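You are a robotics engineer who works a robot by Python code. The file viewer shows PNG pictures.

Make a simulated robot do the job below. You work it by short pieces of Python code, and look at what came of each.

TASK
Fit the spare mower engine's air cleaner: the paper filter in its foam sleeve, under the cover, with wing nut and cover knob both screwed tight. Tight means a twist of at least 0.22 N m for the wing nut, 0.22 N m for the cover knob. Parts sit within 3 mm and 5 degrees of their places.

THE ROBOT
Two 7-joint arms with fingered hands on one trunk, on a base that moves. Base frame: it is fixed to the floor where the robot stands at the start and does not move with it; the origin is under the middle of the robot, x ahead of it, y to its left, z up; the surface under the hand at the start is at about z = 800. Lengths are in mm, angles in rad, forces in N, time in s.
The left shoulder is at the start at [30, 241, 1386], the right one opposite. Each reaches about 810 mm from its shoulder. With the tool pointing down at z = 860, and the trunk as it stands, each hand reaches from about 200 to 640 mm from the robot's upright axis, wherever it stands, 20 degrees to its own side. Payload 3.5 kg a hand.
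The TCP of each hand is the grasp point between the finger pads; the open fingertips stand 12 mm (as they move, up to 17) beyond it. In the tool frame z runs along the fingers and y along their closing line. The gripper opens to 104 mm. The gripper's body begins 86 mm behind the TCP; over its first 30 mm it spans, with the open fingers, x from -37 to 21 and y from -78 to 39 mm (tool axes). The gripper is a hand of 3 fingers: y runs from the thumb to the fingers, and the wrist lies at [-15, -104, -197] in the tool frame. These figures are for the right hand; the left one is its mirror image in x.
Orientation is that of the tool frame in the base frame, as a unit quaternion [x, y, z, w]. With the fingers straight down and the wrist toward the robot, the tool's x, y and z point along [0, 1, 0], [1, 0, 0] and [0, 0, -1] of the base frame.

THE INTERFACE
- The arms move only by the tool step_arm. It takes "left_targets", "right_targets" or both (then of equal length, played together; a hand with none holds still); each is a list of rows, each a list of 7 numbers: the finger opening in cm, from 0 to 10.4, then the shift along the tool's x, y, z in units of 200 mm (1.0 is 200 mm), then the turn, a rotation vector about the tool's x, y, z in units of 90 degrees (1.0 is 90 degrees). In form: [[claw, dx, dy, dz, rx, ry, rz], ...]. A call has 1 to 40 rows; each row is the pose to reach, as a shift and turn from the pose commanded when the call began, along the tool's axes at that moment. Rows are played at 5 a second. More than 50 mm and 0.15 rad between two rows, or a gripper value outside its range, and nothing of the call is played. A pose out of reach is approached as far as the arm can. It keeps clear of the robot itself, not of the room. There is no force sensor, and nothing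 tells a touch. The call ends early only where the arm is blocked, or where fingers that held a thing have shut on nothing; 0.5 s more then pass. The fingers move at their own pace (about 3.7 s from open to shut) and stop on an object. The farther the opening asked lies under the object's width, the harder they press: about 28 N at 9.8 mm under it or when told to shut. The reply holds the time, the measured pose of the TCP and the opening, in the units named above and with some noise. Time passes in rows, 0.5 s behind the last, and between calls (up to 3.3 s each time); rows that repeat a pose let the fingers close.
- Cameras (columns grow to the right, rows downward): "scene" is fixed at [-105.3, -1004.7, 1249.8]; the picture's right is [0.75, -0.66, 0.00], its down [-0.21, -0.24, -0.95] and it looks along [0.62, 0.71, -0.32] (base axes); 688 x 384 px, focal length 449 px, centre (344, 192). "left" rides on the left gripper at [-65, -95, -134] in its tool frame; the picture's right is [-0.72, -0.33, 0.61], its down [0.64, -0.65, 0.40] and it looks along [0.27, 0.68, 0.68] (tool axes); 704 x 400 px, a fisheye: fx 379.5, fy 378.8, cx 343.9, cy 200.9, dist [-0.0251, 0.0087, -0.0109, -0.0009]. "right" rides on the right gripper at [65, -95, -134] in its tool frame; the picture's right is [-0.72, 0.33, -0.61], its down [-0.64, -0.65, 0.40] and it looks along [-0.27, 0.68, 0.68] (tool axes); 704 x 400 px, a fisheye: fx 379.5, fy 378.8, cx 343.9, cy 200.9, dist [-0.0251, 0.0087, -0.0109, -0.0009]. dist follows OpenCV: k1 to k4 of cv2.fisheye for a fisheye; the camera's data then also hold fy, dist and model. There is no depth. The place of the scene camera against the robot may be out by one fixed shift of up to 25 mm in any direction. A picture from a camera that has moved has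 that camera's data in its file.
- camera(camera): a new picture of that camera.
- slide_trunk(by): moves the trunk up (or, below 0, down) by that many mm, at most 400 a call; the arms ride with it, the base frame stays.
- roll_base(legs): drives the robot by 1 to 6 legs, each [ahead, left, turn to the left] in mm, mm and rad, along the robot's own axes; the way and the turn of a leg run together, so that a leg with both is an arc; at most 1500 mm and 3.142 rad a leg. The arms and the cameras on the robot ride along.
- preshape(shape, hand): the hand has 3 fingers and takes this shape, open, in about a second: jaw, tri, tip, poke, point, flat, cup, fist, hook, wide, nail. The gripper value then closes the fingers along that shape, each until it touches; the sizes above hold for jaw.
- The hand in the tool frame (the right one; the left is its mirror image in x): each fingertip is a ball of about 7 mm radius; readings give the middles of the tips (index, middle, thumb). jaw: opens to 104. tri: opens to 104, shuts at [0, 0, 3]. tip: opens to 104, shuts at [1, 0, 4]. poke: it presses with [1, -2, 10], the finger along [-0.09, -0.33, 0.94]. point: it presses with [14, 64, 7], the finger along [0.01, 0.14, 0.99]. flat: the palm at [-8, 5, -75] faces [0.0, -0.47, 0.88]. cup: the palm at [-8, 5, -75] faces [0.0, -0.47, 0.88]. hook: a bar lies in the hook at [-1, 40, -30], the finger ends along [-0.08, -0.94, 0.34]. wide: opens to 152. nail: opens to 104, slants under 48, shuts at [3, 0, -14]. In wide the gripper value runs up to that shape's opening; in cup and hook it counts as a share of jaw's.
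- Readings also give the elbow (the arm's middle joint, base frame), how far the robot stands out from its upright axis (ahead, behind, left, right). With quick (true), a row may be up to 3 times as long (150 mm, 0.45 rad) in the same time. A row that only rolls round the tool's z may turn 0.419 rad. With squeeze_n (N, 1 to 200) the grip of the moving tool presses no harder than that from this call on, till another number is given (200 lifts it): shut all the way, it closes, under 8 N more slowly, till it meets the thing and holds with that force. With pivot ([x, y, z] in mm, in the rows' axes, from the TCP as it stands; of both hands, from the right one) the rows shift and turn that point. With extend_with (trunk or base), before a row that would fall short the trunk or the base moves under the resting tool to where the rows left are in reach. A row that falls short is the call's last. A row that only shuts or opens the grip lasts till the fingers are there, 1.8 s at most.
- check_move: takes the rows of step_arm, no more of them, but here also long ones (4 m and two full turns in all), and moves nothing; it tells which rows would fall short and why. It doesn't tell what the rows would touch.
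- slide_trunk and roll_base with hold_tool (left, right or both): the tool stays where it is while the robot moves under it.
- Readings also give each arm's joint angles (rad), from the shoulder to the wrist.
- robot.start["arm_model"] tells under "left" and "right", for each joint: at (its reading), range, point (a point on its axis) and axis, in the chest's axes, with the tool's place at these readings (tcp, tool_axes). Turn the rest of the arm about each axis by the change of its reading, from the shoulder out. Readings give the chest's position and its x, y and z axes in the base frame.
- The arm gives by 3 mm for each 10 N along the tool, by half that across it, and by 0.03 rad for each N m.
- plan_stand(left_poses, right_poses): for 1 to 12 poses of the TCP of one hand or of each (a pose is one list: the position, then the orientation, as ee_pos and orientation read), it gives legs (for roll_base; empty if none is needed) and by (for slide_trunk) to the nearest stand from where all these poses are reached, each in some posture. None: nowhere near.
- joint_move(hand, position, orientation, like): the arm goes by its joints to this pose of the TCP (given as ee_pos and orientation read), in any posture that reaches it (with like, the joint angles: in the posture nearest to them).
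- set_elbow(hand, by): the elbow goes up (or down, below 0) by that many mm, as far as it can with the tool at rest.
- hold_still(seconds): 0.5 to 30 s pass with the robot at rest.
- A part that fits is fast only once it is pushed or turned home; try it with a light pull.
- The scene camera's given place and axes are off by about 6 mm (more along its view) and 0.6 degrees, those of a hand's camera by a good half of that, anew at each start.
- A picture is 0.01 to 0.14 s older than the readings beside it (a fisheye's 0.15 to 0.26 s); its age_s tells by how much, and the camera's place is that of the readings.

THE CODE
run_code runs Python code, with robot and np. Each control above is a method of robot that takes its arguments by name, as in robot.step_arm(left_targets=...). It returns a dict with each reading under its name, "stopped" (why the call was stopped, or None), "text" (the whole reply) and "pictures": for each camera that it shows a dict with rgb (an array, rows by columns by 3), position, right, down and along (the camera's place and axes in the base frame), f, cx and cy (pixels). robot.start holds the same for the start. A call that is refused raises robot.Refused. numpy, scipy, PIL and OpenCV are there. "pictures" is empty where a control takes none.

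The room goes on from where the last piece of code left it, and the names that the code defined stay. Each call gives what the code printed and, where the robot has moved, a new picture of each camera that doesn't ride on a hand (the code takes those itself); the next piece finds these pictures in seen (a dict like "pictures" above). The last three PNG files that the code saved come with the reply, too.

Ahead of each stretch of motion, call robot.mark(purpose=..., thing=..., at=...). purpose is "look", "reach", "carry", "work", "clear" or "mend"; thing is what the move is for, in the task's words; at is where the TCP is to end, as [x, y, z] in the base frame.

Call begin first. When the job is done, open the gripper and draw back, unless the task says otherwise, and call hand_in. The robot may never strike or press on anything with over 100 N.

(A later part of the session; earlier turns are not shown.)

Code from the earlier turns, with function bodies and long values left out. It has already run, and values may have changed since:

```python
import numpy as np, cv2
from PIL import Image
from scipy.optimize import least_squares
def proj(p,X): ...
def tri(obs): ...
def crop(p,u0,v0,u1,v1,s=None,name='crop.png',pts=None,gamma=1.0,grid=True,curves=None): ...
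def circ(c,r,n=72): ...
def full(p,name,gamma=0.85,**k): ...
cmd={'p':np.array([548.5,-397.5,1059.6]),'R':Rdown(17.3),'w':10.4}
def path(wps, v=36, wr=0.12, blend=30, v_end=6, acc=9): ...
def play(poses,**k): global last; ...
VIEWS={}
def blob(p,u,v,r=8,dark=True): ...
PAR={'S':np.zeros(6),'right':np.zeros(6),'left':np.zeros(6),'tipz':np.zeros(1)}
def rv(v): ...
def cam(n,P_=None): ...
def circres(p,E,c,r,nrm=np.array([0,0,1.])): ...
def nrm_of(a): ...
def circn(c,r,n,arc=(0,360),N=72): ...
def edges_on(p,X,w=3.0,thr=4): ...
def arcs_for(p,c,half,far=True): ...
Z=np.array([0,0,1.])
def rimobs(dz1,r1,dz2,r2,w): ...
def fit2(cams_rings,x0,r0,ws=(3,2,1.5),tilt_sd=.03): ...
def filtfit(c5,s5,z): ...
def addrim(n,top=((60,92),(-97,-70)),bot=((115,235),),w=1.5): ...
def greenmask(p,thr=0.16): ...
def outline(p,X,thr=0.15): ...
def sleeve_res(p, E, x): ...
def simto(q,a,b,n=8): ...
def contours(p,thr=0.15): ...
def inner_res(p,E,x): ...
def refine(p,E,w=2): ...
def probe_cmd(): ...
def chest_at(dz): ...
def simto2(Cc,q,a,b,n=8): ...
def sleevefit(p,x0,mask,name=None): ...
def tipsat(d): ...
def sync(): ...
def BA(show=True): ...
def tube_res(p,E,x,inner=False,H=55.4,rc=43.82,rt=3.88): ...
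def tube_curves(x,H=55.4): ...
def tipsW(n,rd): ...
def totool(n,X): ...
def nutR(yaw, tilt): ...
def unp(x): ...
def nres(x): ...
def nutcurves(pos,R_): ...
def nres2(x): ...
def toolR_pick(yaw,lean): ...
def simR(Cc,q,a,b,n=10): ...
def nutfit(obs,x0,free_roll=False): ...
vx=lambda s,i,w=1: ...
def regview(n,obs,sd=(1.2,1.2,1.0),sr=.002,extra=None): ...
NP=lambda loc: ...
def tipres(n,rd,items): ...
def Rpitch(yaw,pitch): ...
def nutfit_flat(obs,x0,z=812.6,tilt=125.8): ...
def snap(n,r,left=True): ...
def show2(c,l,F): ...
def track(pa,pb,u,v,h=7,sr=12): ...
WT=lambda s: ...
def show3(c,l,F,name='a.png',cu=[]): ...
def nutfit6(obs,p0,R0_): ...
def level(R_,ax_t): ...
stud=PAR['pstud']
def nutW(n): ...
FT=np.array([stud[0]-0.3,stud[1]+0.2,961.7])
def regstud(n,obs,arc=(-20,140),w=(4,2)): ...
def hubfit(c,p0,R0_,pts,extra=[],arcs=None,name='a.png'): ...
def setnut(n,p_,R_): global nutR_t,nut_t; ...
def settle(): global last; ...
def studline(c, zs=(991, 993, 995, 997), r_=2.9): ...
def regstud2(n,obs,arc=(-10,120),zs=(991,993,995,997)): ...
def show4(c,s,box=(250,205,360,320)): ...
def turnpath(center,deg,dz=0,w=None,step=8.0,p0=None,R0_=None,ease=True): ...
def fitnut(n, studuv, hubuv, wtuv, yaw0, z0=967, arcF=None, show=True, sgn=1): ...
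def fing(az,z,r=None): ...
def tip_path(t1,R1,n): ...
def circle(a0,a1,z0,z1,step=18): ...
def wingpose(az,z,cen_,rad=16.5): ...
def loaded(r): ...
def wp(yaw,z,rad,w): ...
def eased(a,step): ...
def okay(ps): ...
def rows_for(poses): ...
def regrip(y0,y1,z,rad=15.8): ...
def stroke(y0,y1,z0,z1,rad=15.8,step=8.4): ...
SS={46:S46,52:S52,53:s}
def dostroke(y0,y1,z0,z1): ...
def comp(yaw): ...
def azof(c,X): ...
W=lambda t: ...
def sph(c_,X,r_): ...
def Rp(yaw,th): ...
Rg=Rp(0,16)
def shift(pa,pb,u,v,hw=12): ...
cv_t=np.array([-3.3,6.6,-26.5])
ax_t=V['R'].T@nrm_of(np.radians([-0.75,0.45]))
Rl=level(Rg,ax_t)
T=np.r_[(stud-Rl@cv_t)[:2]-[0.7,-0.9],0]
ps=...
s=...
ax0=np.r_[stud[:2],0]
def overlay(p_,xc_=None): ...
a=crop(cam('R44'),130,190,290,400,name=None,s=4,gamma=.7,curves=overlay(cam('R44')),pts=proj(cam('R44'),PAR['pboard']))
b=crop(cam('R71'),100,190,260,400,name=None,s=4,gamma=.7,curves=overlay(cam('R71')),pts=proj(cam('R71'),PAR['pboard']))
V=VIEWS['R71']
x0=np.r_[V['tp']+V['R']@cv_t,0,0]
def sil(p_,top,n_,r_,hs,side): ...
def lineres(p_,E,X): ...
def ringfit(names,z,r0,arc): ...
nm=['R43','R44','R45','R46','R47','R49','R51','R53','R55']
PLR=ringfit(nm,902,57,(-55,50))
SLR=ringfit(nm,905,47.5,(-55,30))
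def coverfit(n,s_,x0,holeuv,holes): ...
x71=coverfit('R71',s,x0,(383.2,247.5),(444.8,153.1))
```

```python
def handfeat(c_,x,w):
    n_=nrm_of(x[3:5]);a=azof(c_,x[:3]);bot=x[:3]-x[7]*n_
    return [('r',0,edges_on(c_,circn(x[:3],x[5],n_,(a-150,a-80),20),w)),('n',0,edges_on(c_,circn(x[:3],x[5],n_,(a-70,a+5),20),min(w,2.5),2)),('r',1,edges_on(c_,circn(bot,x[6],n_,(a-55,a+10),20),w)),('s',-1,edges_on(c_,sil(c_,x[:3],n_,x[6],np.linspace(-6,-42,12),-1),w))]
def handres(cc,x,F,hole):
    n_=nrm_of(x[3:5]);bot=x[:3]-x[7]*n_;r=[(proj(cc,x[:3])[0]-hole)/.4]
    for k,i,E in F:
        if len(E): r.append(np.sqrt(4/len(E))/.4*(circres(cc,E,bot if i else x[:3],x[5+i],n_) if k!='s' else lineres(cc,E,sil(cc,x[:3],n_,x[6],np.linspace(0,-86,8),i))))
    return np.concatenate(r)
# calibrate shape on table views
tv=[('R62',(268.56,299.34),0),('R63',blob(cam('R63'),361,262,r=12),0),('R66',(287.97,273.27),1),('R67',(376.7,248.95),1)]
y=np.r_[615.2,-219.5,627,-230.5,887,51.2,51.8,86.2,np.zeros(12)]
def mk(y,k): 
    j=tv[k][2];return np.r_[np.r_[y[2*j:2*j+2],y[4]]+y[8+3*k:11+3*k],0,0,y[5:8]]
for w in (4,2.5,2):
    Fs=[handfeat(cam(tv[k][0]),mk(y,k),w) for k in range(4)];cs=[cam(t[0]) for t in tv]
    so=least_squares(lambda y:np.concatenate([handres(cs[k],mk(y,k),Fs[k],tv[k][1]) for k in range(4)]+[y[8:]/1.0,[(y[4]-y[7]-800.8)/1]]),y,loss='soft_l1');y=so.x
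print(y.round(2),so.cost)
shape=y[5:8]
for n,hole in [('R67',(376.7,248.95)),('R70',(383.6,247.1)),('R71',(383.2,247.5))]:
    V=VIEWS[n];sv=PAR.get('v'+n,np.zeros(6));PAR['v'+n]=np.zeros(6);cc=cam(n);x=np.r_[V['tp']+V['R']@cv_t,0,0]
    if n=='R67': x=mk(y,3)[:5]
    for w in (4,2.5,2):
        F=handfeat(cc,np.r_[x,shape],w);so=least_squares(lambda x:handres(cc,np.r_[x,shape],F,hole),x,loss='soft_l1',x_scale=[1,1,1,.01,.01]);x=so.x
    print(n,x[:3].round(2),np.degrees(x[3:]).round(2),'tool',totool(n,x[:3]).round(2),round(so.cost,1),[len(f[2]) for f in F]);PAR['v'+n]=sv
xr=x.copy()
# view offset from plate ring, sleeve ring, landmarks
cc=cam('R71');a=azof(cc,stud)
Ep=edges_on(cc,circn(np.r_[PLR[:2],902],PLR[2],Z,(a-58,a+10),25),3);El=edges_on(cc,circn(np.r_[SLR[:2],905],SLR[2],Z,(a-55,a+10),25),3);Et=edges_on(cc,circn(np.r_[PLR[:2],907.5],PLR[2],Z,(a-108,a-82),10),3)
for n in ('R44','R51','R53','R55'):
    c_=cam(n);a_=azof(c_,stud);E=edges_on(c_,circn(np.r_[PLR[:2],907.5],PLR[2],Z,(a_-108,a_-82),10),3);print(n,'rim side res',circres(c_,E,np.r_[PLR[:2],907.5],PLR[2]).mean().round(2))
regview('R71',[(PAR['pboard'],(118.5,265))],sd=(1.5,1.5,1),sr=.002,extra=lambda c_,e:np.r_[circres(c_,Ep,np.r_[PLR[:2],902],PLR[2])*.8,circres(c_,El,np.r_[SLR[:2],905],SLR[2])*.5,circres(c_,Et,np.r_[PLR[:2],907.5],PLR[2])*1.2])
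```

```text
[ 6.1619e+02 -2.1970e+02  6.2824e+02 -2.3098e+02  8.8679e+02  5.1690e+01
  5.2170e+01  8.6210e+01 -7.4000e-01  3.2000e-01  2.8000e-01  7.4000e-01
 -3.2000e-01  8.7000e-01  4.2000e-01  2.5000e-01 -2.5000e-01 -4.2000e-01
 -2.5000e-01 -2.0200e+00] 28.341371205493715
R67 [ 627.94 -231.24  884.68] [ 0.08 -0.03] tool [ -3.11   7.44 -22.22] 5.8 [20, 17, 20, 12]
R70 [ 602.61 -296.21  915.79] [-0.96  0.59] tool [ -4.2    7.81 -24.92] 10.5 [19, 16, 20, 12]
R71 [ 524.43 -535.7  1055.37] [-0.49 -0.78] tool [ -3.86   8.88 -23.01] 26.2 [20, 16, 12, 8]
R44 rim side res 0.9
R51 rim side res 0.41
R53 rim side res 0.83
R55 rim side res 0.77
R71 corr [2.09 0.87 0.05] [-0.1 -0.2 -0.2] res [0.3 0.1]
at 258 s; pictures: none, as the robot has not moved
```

```python
cv_t=np.array([-4.0,7.4,-25.6])
R2=rv(np.array([0,np.radians(0.55),0]))@cmd['R'];topc=cmd['p']+cmd['R']@cv_t+[-1.8,-0.4,0];T2=topc-R2@cv_t
ps=path([(T2-[0,0,5],R2,7.0),(T2-[0,0,44],R2,7.0)],v=5,blend=2,v_end=2.5,acc=2);print(len(ps))
r=play(ps);r=settle()
c,s,l=snap(72,r,left=False);SS[72]=s
print([shift(cam('R71'),cam('R72'),*k).tolist() for k in [(217,313,16),(236,354,16),(381,245,7)]])
V=VIEWS['R72'];x0=np.r_[stud[:2],(V['tp']+V['R']@cv_t)[2],0,0];print(V['tp']+V['R']@cv_t)
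_=crop(cam('R72'),100,140,430,400,name='a.png',s=4,gamma=.7,curves=overlay(cam('R72'),x0),pts=proj(cam('R72'),[x0[:3],PAR['pboard']]))
_=crop(s,400,155,485,255,name='b.png',s=10,gamma=.6,curves=overlay(s,x0),pts=proj(s,x0[:3]))
```

```text
10
t 260.3 stopped None cmd [ 519.9 -531.3  986. ] -0.2 pos-cmd [ 1.3 -2.4  0.1] fk-cmd [ 0.8 -0.8 -0. ]
  rot err mrad [-3.1 -3.2 -1.5] fk [-2.5 -2.7 -1.3] width 99.0 [[6.2, 60.5, 1.1], [-11.0, 57.6, 3.6], [-0.5, -58.5, 2.4]]
  q [0.101, 0.801, 1.044, 2.119, 0.962, -1.665, 0.03] elbow [204.2, -530.8, 923.1] chest [51.3, -81.8, 1120.5]
  NOTE ["right joints allow a turn about the tool's z of: [1.396, -3.316]"]
t 260.8 stopped None cmd [ 519.9 -531.3  986. ] -0.2 pos-cmd [ 1.3 -2.3  0.3] fk-cmd [ 0.8 -0.6  0. ]
  rot err mrad [-3.1 -3.2 -1.5] fk [-1.7 -2.7 -1.9] width 99.0 [[6.5, 59.9, 1.9], [-10.4, 57.6, 4.4], [-1.0, -58.1, 2.2]]
  q [0.101, 0.801, 1.044, 2.119, 0.962, -1.665, 0.031] elbow [204.2, -530.8, 923.1] chest [51.3, -81.7, 1120.5]
[[1.51, 3.16], [1.97, 2.71], [-0.19, -0.03]]
[ 521.59302993 -537.60748727 1013.25624253]
at 261 s; pictures: scene, a.png, b.png
```

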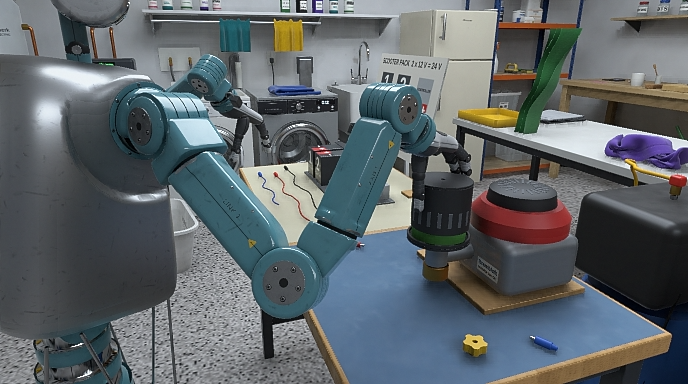

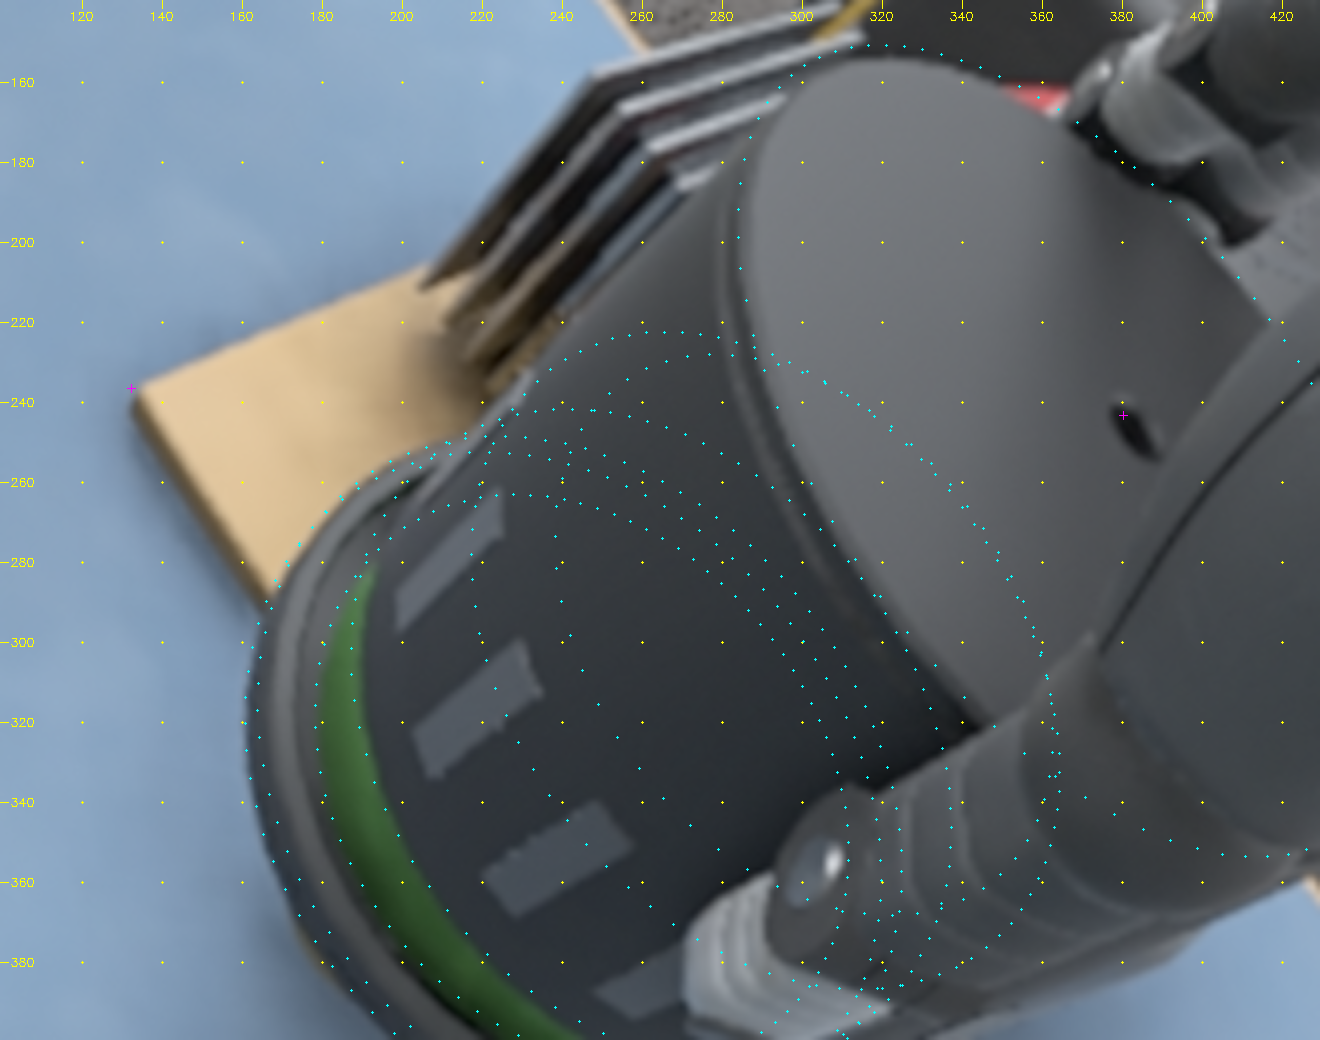

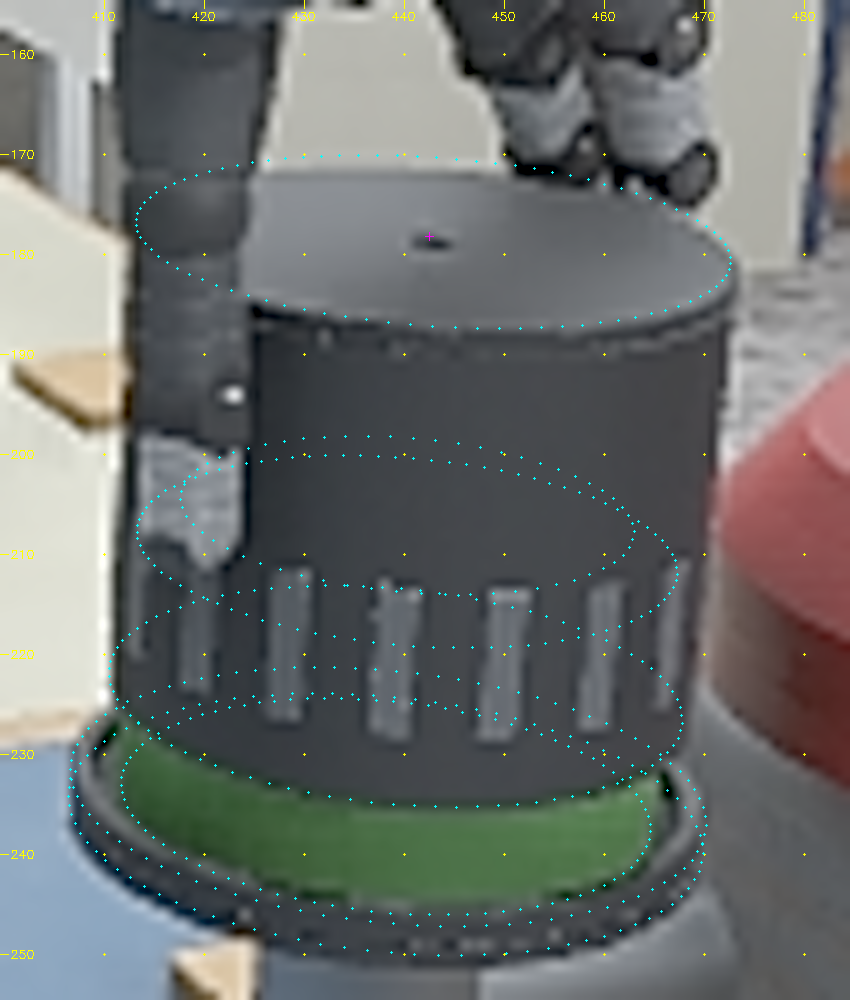

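```python
x72=coverfit('R72',s,x0+[0,-1,-1,0,0],(383.0,247.5),(442.7,178.8))
cc=cam('R72');a=azof(cc,stud)
Ep=edges_on(cc,circn(np.r_[PLR[:2],902],PLR[2],Z,(a-58,a+10),25),3);Et=edges_on(cc,circn(np.r_[PLR[:2],907.5],PLR[2]-.5,Z,(a-104,a-82),10),3)
regview('R72',[(PAR['pboard'],(133.8,237.3))],sd=(1.5,1.5,1),sr=.002,extra=lambda c_,e:np.r_[circres(c_,Ep,np.r_[PLR[:2],902],PLR[2])*.8,circres(c_,Et,np.r_[PLR[:2],907.5],PLR[2]-.5)*1.2])
X,e=tri([(cam('R72'),383,247.5),(s,442.7,178.8)]);print(X-stud,e)
```

```text
top-stud [0.84 0.12] z 1011.7 bottom-stud [ 3.8000e-01 -9.9000e-01  9.2653e+02] tilt [0.31 0.75] r,H [51.41 51.9  85.13] view [ 1.84  1.72 -1.52] [ 0.4 -2.7 -0. ] cost 34.3 [18, 19, 20, 30, 15, 20, 10]
R72 corr [ 1.06  1.39 -0.22] [-0.2  0.8  0.5] res [0.6 0.6]
[ 0.20161337 -0.59518172  9.86832962] [array([-0.6,  0.5]), array([ 0.1, -0.2])]
at 261 s; pictures: none, as the robot has not moved
```

```python
T3=cmd['p']+[-0.4,0.7,0]
ps=path([(T3-[0,0,3],R2,7.0),(T3-[0,0,22],R2,7.0)],v=3.2,blend=1,v_end=2.2,acc=2);print(len(ps))
r=play(ps);r=settle()
c,s,l=snap(73,r,left=False);SS[73]=s
print([shift(cam('R72'),cam('R73'),*k).tolist() for k in [(218,316,16),(238,356,16)]])
V=VIEWS['R73'];x0=np.r_[stud[:2],(V['tp']+V['R']@cv_t)[2]-1,0,0];print(V['tp']+V['R']@cv_t)
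_=crop(cam('R73'),100,140,430,400,name='a.png',s=4,gamma=.7,pts=proj(cam('R73'),[PAR['pboard']]))
_=crop(s,400,165,485,260,name='b.png',s=10,gamma=.5)
```

```text
8
t 262.8 stopped None cmd [ 519.5 -530.6  964. ] -0.2 pos-cmd [0.1 0.2 6.1] fk-cmd [ 2.1 -0.9  3.4]
  rot err mrad [-4.5 -1.8 -1.7] fk [-2.3 -2.6 -2.5] width 99.7 [[6.4, 59.5, 0.5], [-10.6, 57.8, 3.4], [-0.2, -57.6, 2.0]]
  q [0.079, 0.752, 1.035, 2.129, 0.937, -1.63, 0.007] elbow [197.6, -523.5, 912.8] chest [52.2, -82.5, 1119.4]
  NOTE ["right joints allow a turn about the tool's z of: [1.047, -3.316]"]
t 263.3 stopped None cmd [ 519.5 -530.6  964. ] -0.2 pos-cmd [0.1 0.2 6. ] fk-cmd [ 2.  -0.8  3. ]
  rot err mrad [-3.1 -0.4 -1.5] fk [-3.8  0.8 -1.3] width 99.7 [[6.4, 59.5, 0.5], [-10.6, 57.8, 3.4], [-0.2, -57.6, 2.0]]
  q [0.079, 0.754, 1.033, 2.128, 0.937, -1.632, 0.007] elbow [197.6, -523.5, 912.8] chest [52.2, -82.5, 1119.3]
[[-0.8, -2.78], [-1.52, -2.05]]
[ 520.27856315 -535.15310292  995.71226518]
at 263 s; pictures: scene, a.png, b.png
```

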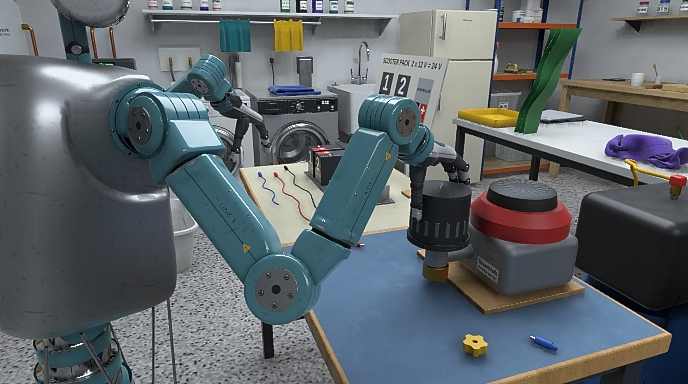

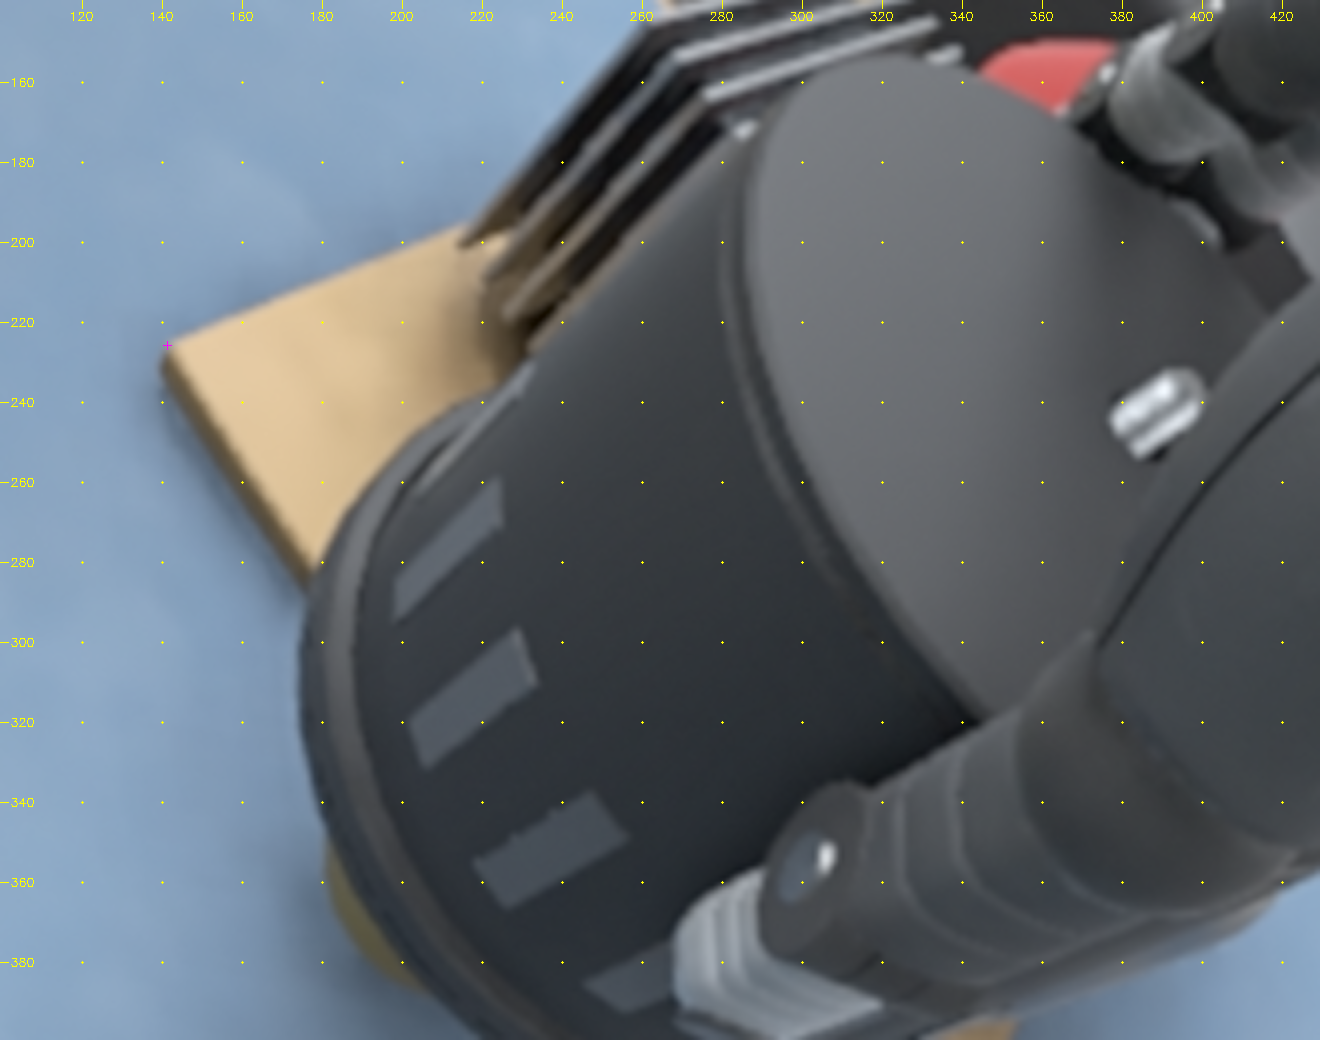

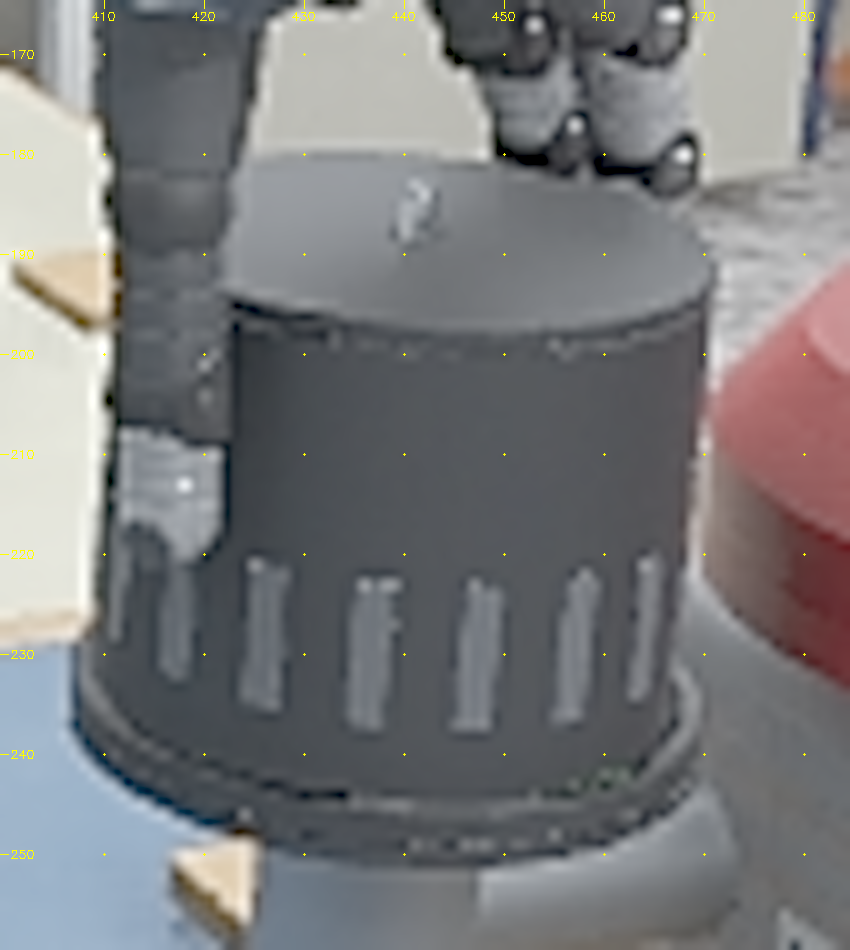

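```python
x73=coverfit('R73',s,np.r_[stud[:2]+[-1,0.5],994.5,0,0],(383.0,247.3),(440.7,188.5))
def ov2(p_,x):
    n_=nrm_of(x[3:5]);return [proj(p_,k) for k in [circ(ax0+[0,0,907.5],57.2,120),circ(ax0+[0,0,907.5],54.2,120),circn(x[:3]-x[7]*n_,x[6],n_,(0,360),60)]]
a=crop(cam('R73'),165,215,265,400,name=None,s=5,gamma=.5);b=crop(cam('R73'),165,215,265,400,name=None,s=5,gamma=.5,curves=ov2(cam('R73'),x73))
Image.fromarray(np.hstack([a,b])).save('a.png')
a=crop(s,400,215,480,256,name=None,s=14,gamma=.5);b=crop(SS[71],400,215,480,256,name=None,s=14,gamma=.5,curves=ov2(s,x73))
Image.fromarray(np.vstack([a,b])).save('b.png')
```

```text
top-stud [-0.49  1.06] z 994.6 bottom-stud [-1.1900e+00  8.0000e-01  9.0885e+02] tilt [0.47 0.17] r,H [52.32 51.97 85.75] view [ 1.55  0.34 -0.62] [ 0.5 -3.  -0. ] cost 42.6 [17, 20, 18, 28, 8, 20, 9]
at 263 s; pictures: a.png, b.png
```

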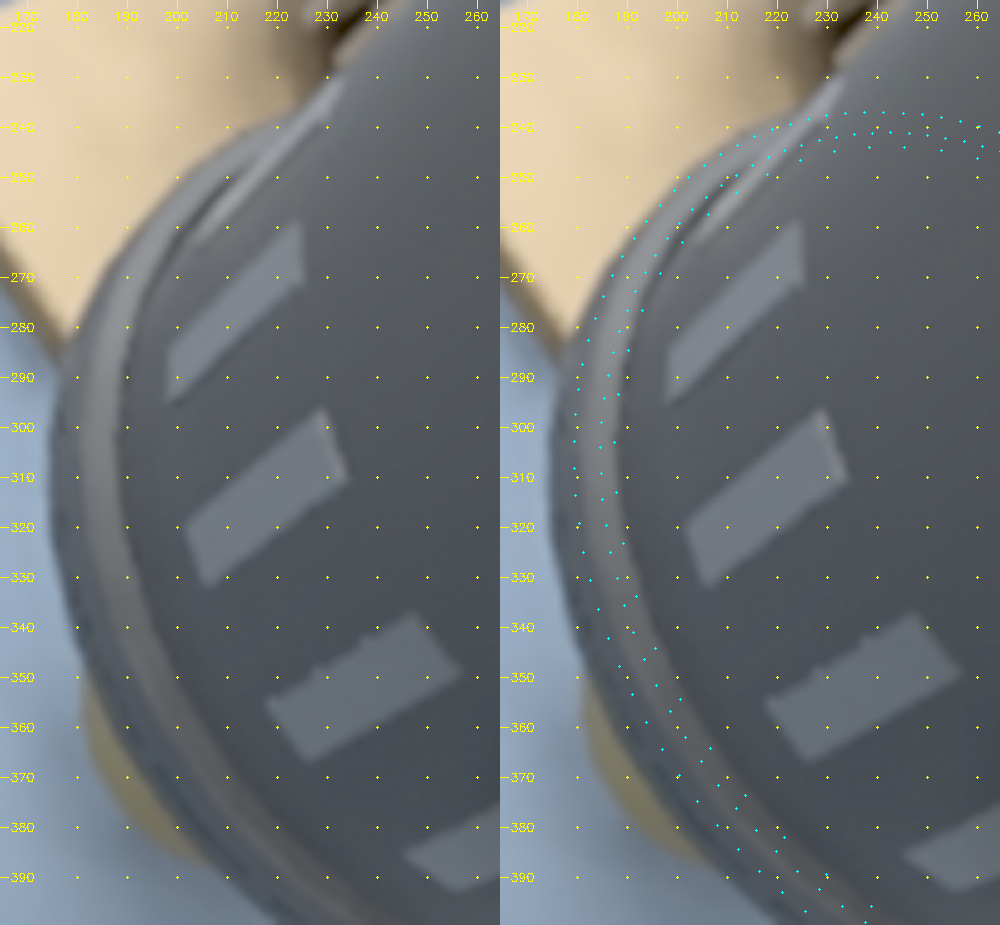

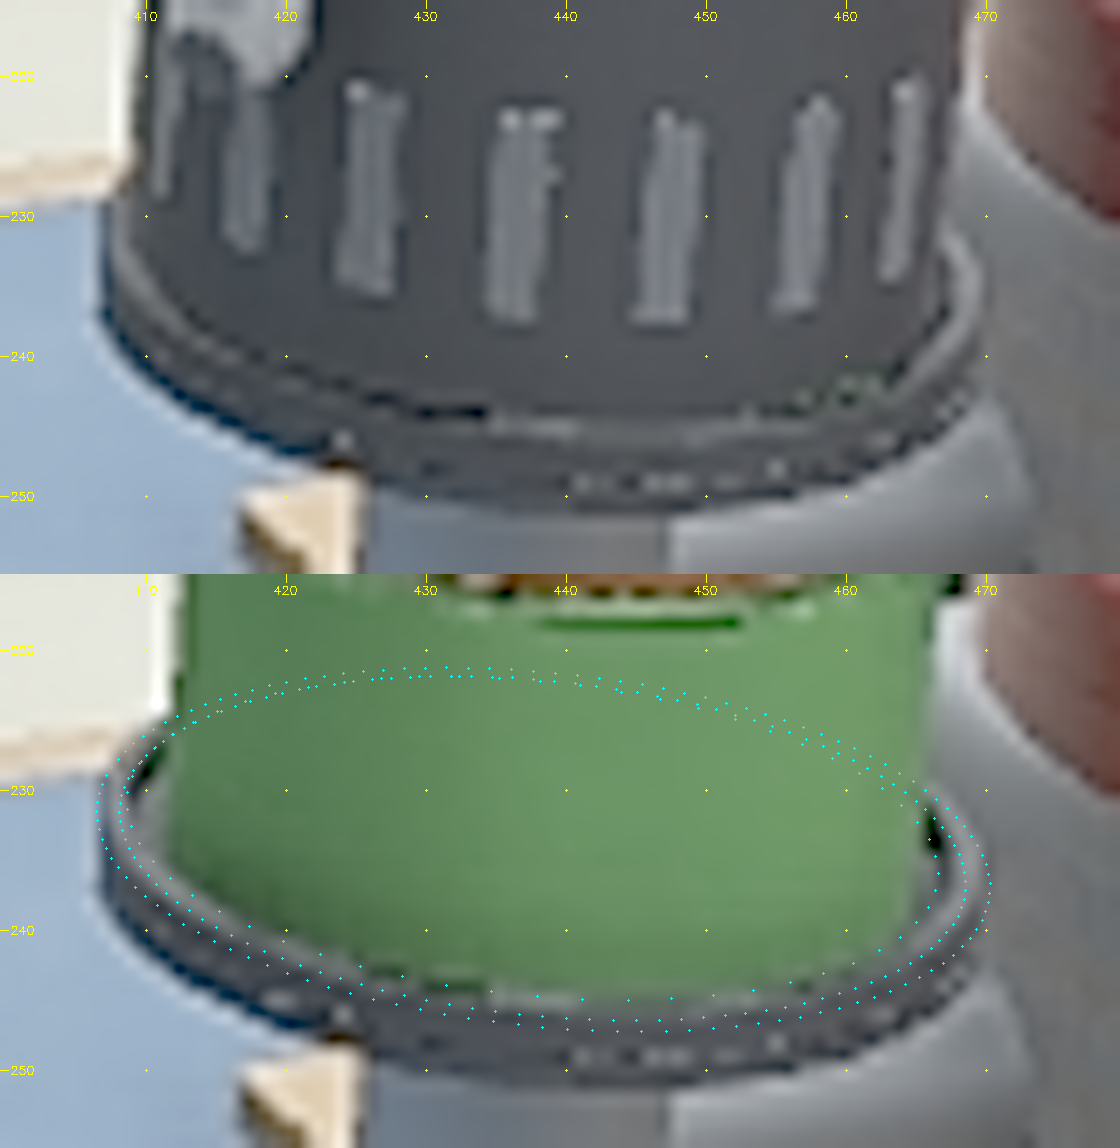

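```python
p0=cmd['p'].copy();d=np.array([1.9,-1.3,0])
ps=[(p0+[0,0,2.5]+d*.3,R2,7.0),(p0+[0,0,4]+d*.8,R2,7.0),(p0+[0,0,4]+d,R2,7.0),(p0+[0,0,2]+d,R2,7.0),(p0+[0,0,0]+d,R2,7.0)]
r=play(ps);r=settle()
c,s,l=snap(74,r,left=False);SS[74]=s
V=VIEWS['R74'];print(V['tp']+V['R']@cv_t)
_=crop(cam('R74'),100,140,430,400,name='a.png',s=4,gamma=.6,pts=proj(cam('R74'),[PAR['pboard']]))
_=crop(s,400,165,485,260,name='b.png',s=10,gamma=.5)
```

```text
t 264.7 stopped None cmd [ 521.4 -531.9  964. ] -0.2 pos-cmd [-0.3  0.7 -0.2] fk-cmd [ 1.4 -1.1 -0.6]
  rot err mrad [-3.1 -3.2 -1.5] fk [-3.4 -3.7 -2.5] width 99.7 [[6.4, 59.5, 0.5], [-11.0, 57.5, 4.1], [2.1, -57.8, 2.0]]
  q [0.075, 0.744, 1.033, 2.124, 0.932, -1.618, -0.003] elbow [195.3, -521.3, 911.4] chest [52.5, -82.7, 1119.3]
  NOTE ["right joints allow a turn about the tool's z of: [1.047, -3.316]"]
t 265.2 stopped None cmd [ 521.4 -531.9  964. ] -0.2 pos-cmd [-0.2  0.8 -0.2] fk-cmd [ 1.5 -1.1 -0.5]
  rot err mrad [-3.1 -3.2 -1.5] fk [-3.5 -3.7 -2.4] width 99.7 [[5.5, 58.8, 2.2], [-11.0, 57.5, 4.1], [1.0, -58.2, 2.8]]
  q [0.075, 0.744, 1.033, 2.124, 0.932, -1.618, -0.003] elbow [193.1, -522.1, 910.5] chest [52.5, -82.7, 1119.3]
[ 521.49968716 -536.43590011  991.16162559]
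at 265 s; pictures: scene, a.png, b.png
```

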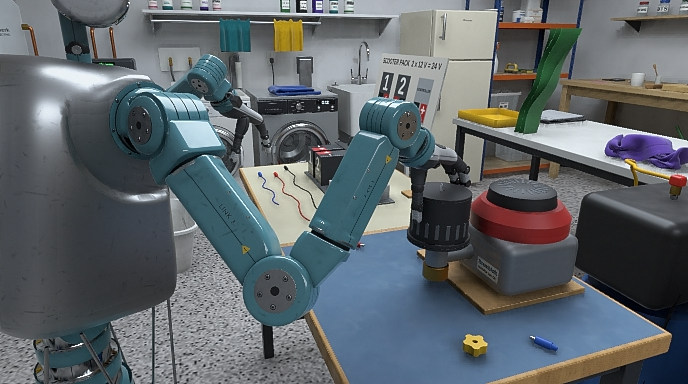

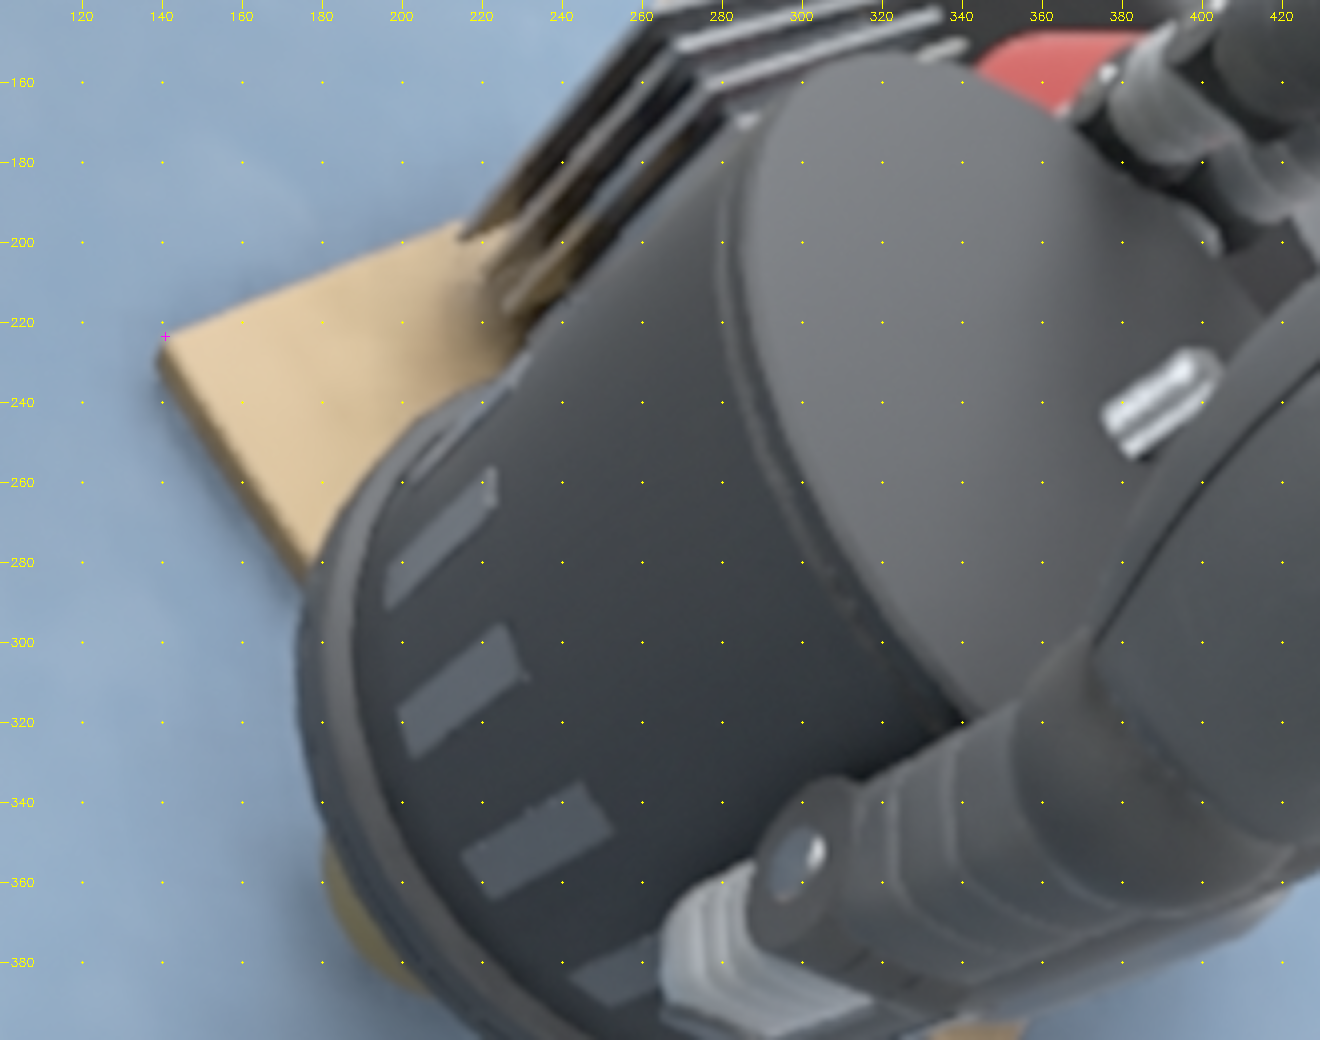

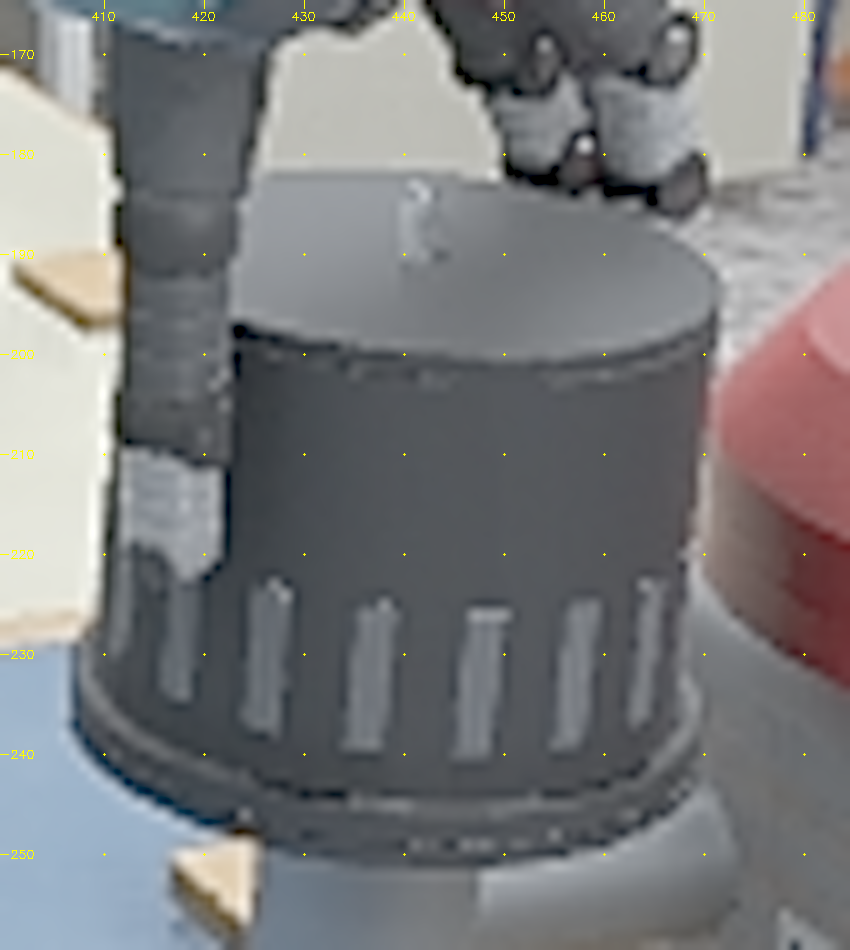

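```python
p0=cmd['p'].copy()
ps=[(p0+[-.1*k,.1*k,-k],R2,7.0) for k in (1.5,3,4.5)]
robot.mark(purpose="work",thing="cover",at=[float(v) for v in ps[-1][0]])
r=play(ps)
c,s,l=snap(75,r,left=False);SS[75]=s
V=VIEWS['R75'];print(V['tp']+V['R']@cv_t)
print('scene shift',[shift(SS[74],SS[75],*k).tolist() for k in [(437,231,9),(453,231,9)]])
_=crop(cam('R75'),100,140,430,400,name='a.png',s=4,gamma=.6,pts=proj(cam('R75'),[PAR['pboard']]))
_=crop(s,400,165,485,260,name='b.png',s=10,gamma=.5)
```

```text
t 266.2 stopped None cmd [ 520.9 -531.5  959.5] -0.2 pos-cmd [-0.6 -0.   3.1] fk-cmd [ 1.2 -0.8  2.1]
  rot err mrad [ -7.3 -10.2  -2.1] fk [ -6.8 -13.    0.2] width 99.7 [[6.1, 60.3, 0.1], [-11.0, 57.5, 4.1], [1.0, -58.2, 2.8]]
  q [0.07, 0.73, 1.037, 2.131, 0.929, -1.607, -0.014] elbow [193.6, -520.8, 908.1] chest [52.2, -82.2, 1119.3]
  NOTE ["right joints allow a turn about the tool's z of: [1.047, -1.92]"]
[ 520.94927775 -536.50301929  989.44548313]
scene shift [[0.03, 1.21], [0.05, 0.95]]
at 266 s; pictures: scene, a.png, b.png
```

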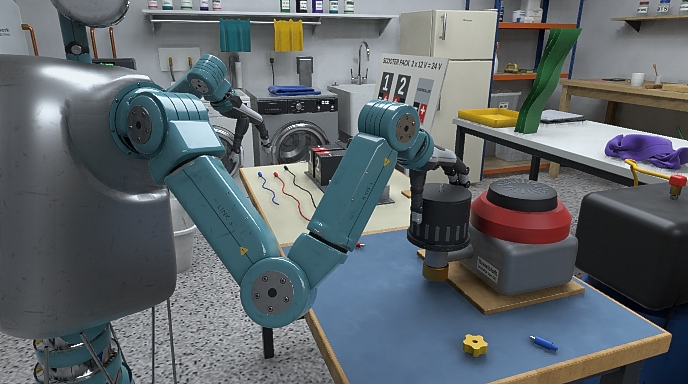

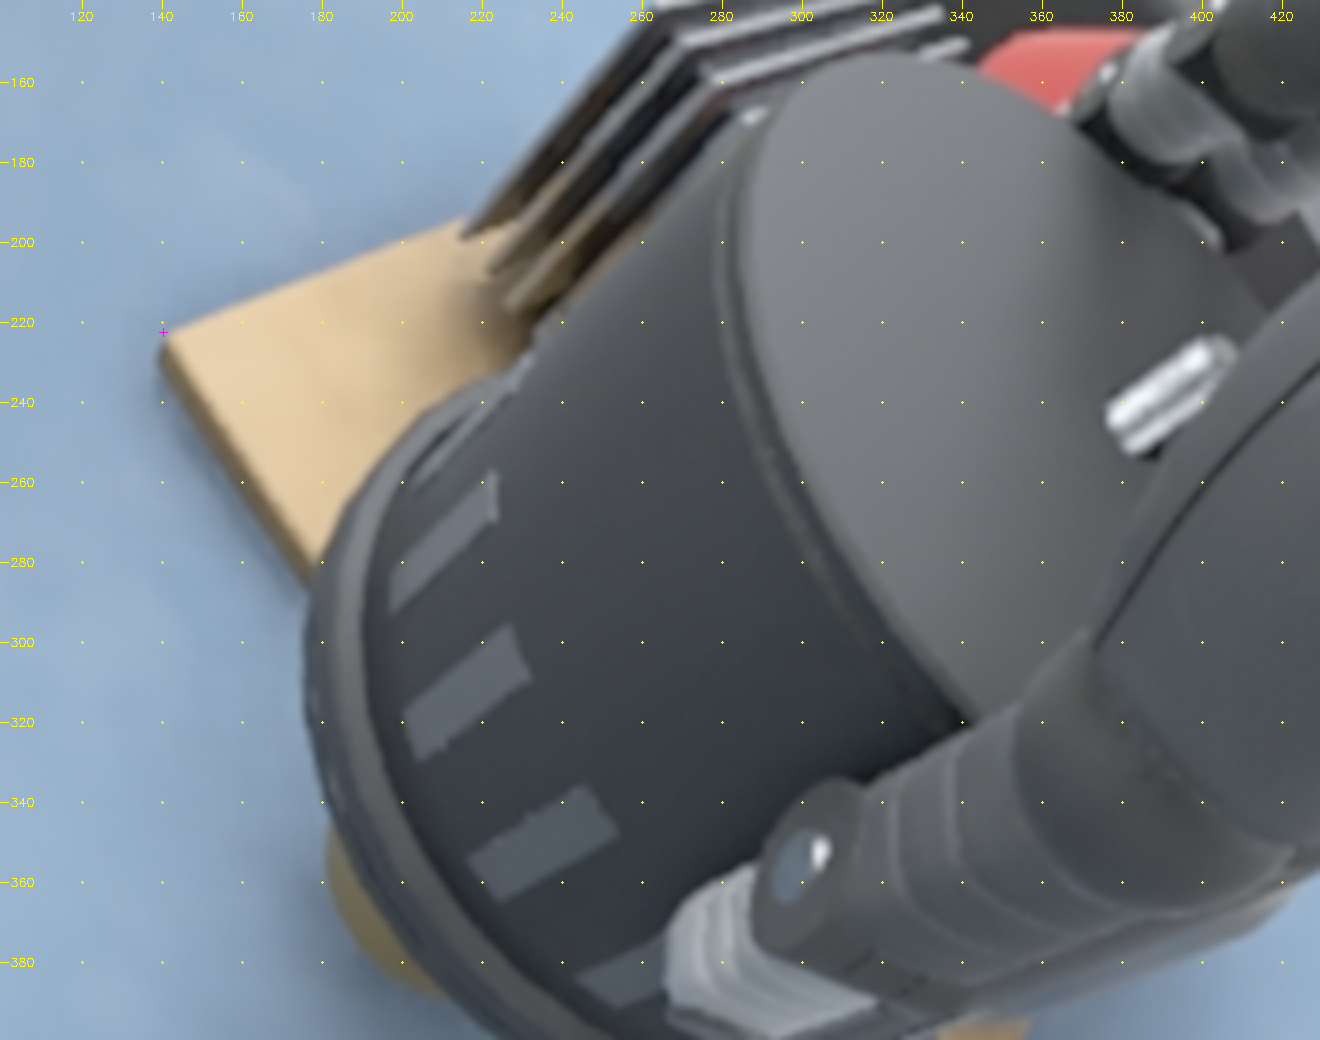

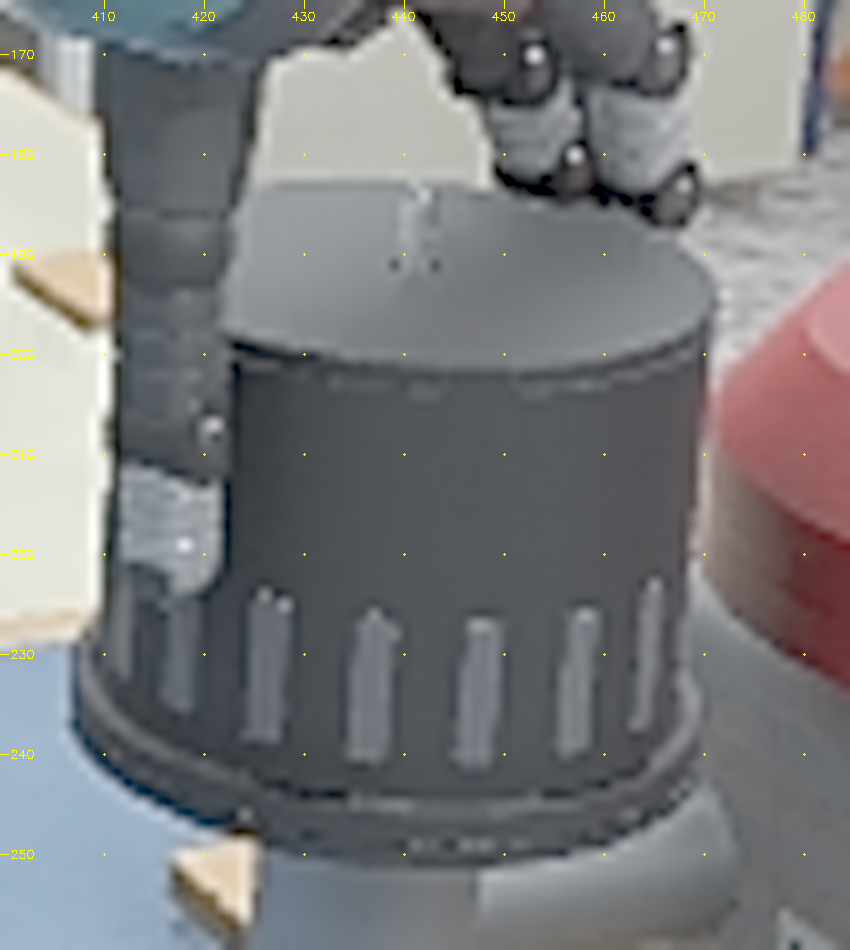

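```python
K0=np.array([413,-697,817.]);o=[]
kv=[cam(n) for n in ('R46','R52','R56','R58','R61')]+[s]
for p_ in kv:
    u,v=proj(p_,K0-[0,0,6])[0];u=int(u);v=int(v);hw=24 if p_ is not s else 18
    o.append(crop(p_,u-hw,v-hw,u+hw,v+hw,name=None,s=9 if p_ is not s else 12,gamma=.8,pts=proj(p_,K0)))
Image.fromarray(np.vstack([np.hstack(o[:3]),np.hstack(o[3:])])).save('a.png')
obs=[]
for p_ in kv:
    u,v=proj(p_,K0)[0];g=p_['rgb'][int(v)-4:int(v)+5,int(u)-4:int(u)+5].max(2);j=np.unravel_index(g.argmin(),g.shape)
    obs.append((p_,*blob(p_,int(u)-4+j[1],int(v)-4+j[0],r=6 if p_ is not s else 4)))
print(tri(obs))
```

```text
(array([ 416.09938751, -696.85346276,  819.28620307]), [array([-3.8,  3.5]), array([-3.7,  2.9]), array([ 4.2, -4.4]), array([ 7.8, -4.3]), array([-3.2,  4.1]), array([ 0.3, -0.3])])
at 266 s; pictures: a.png
```

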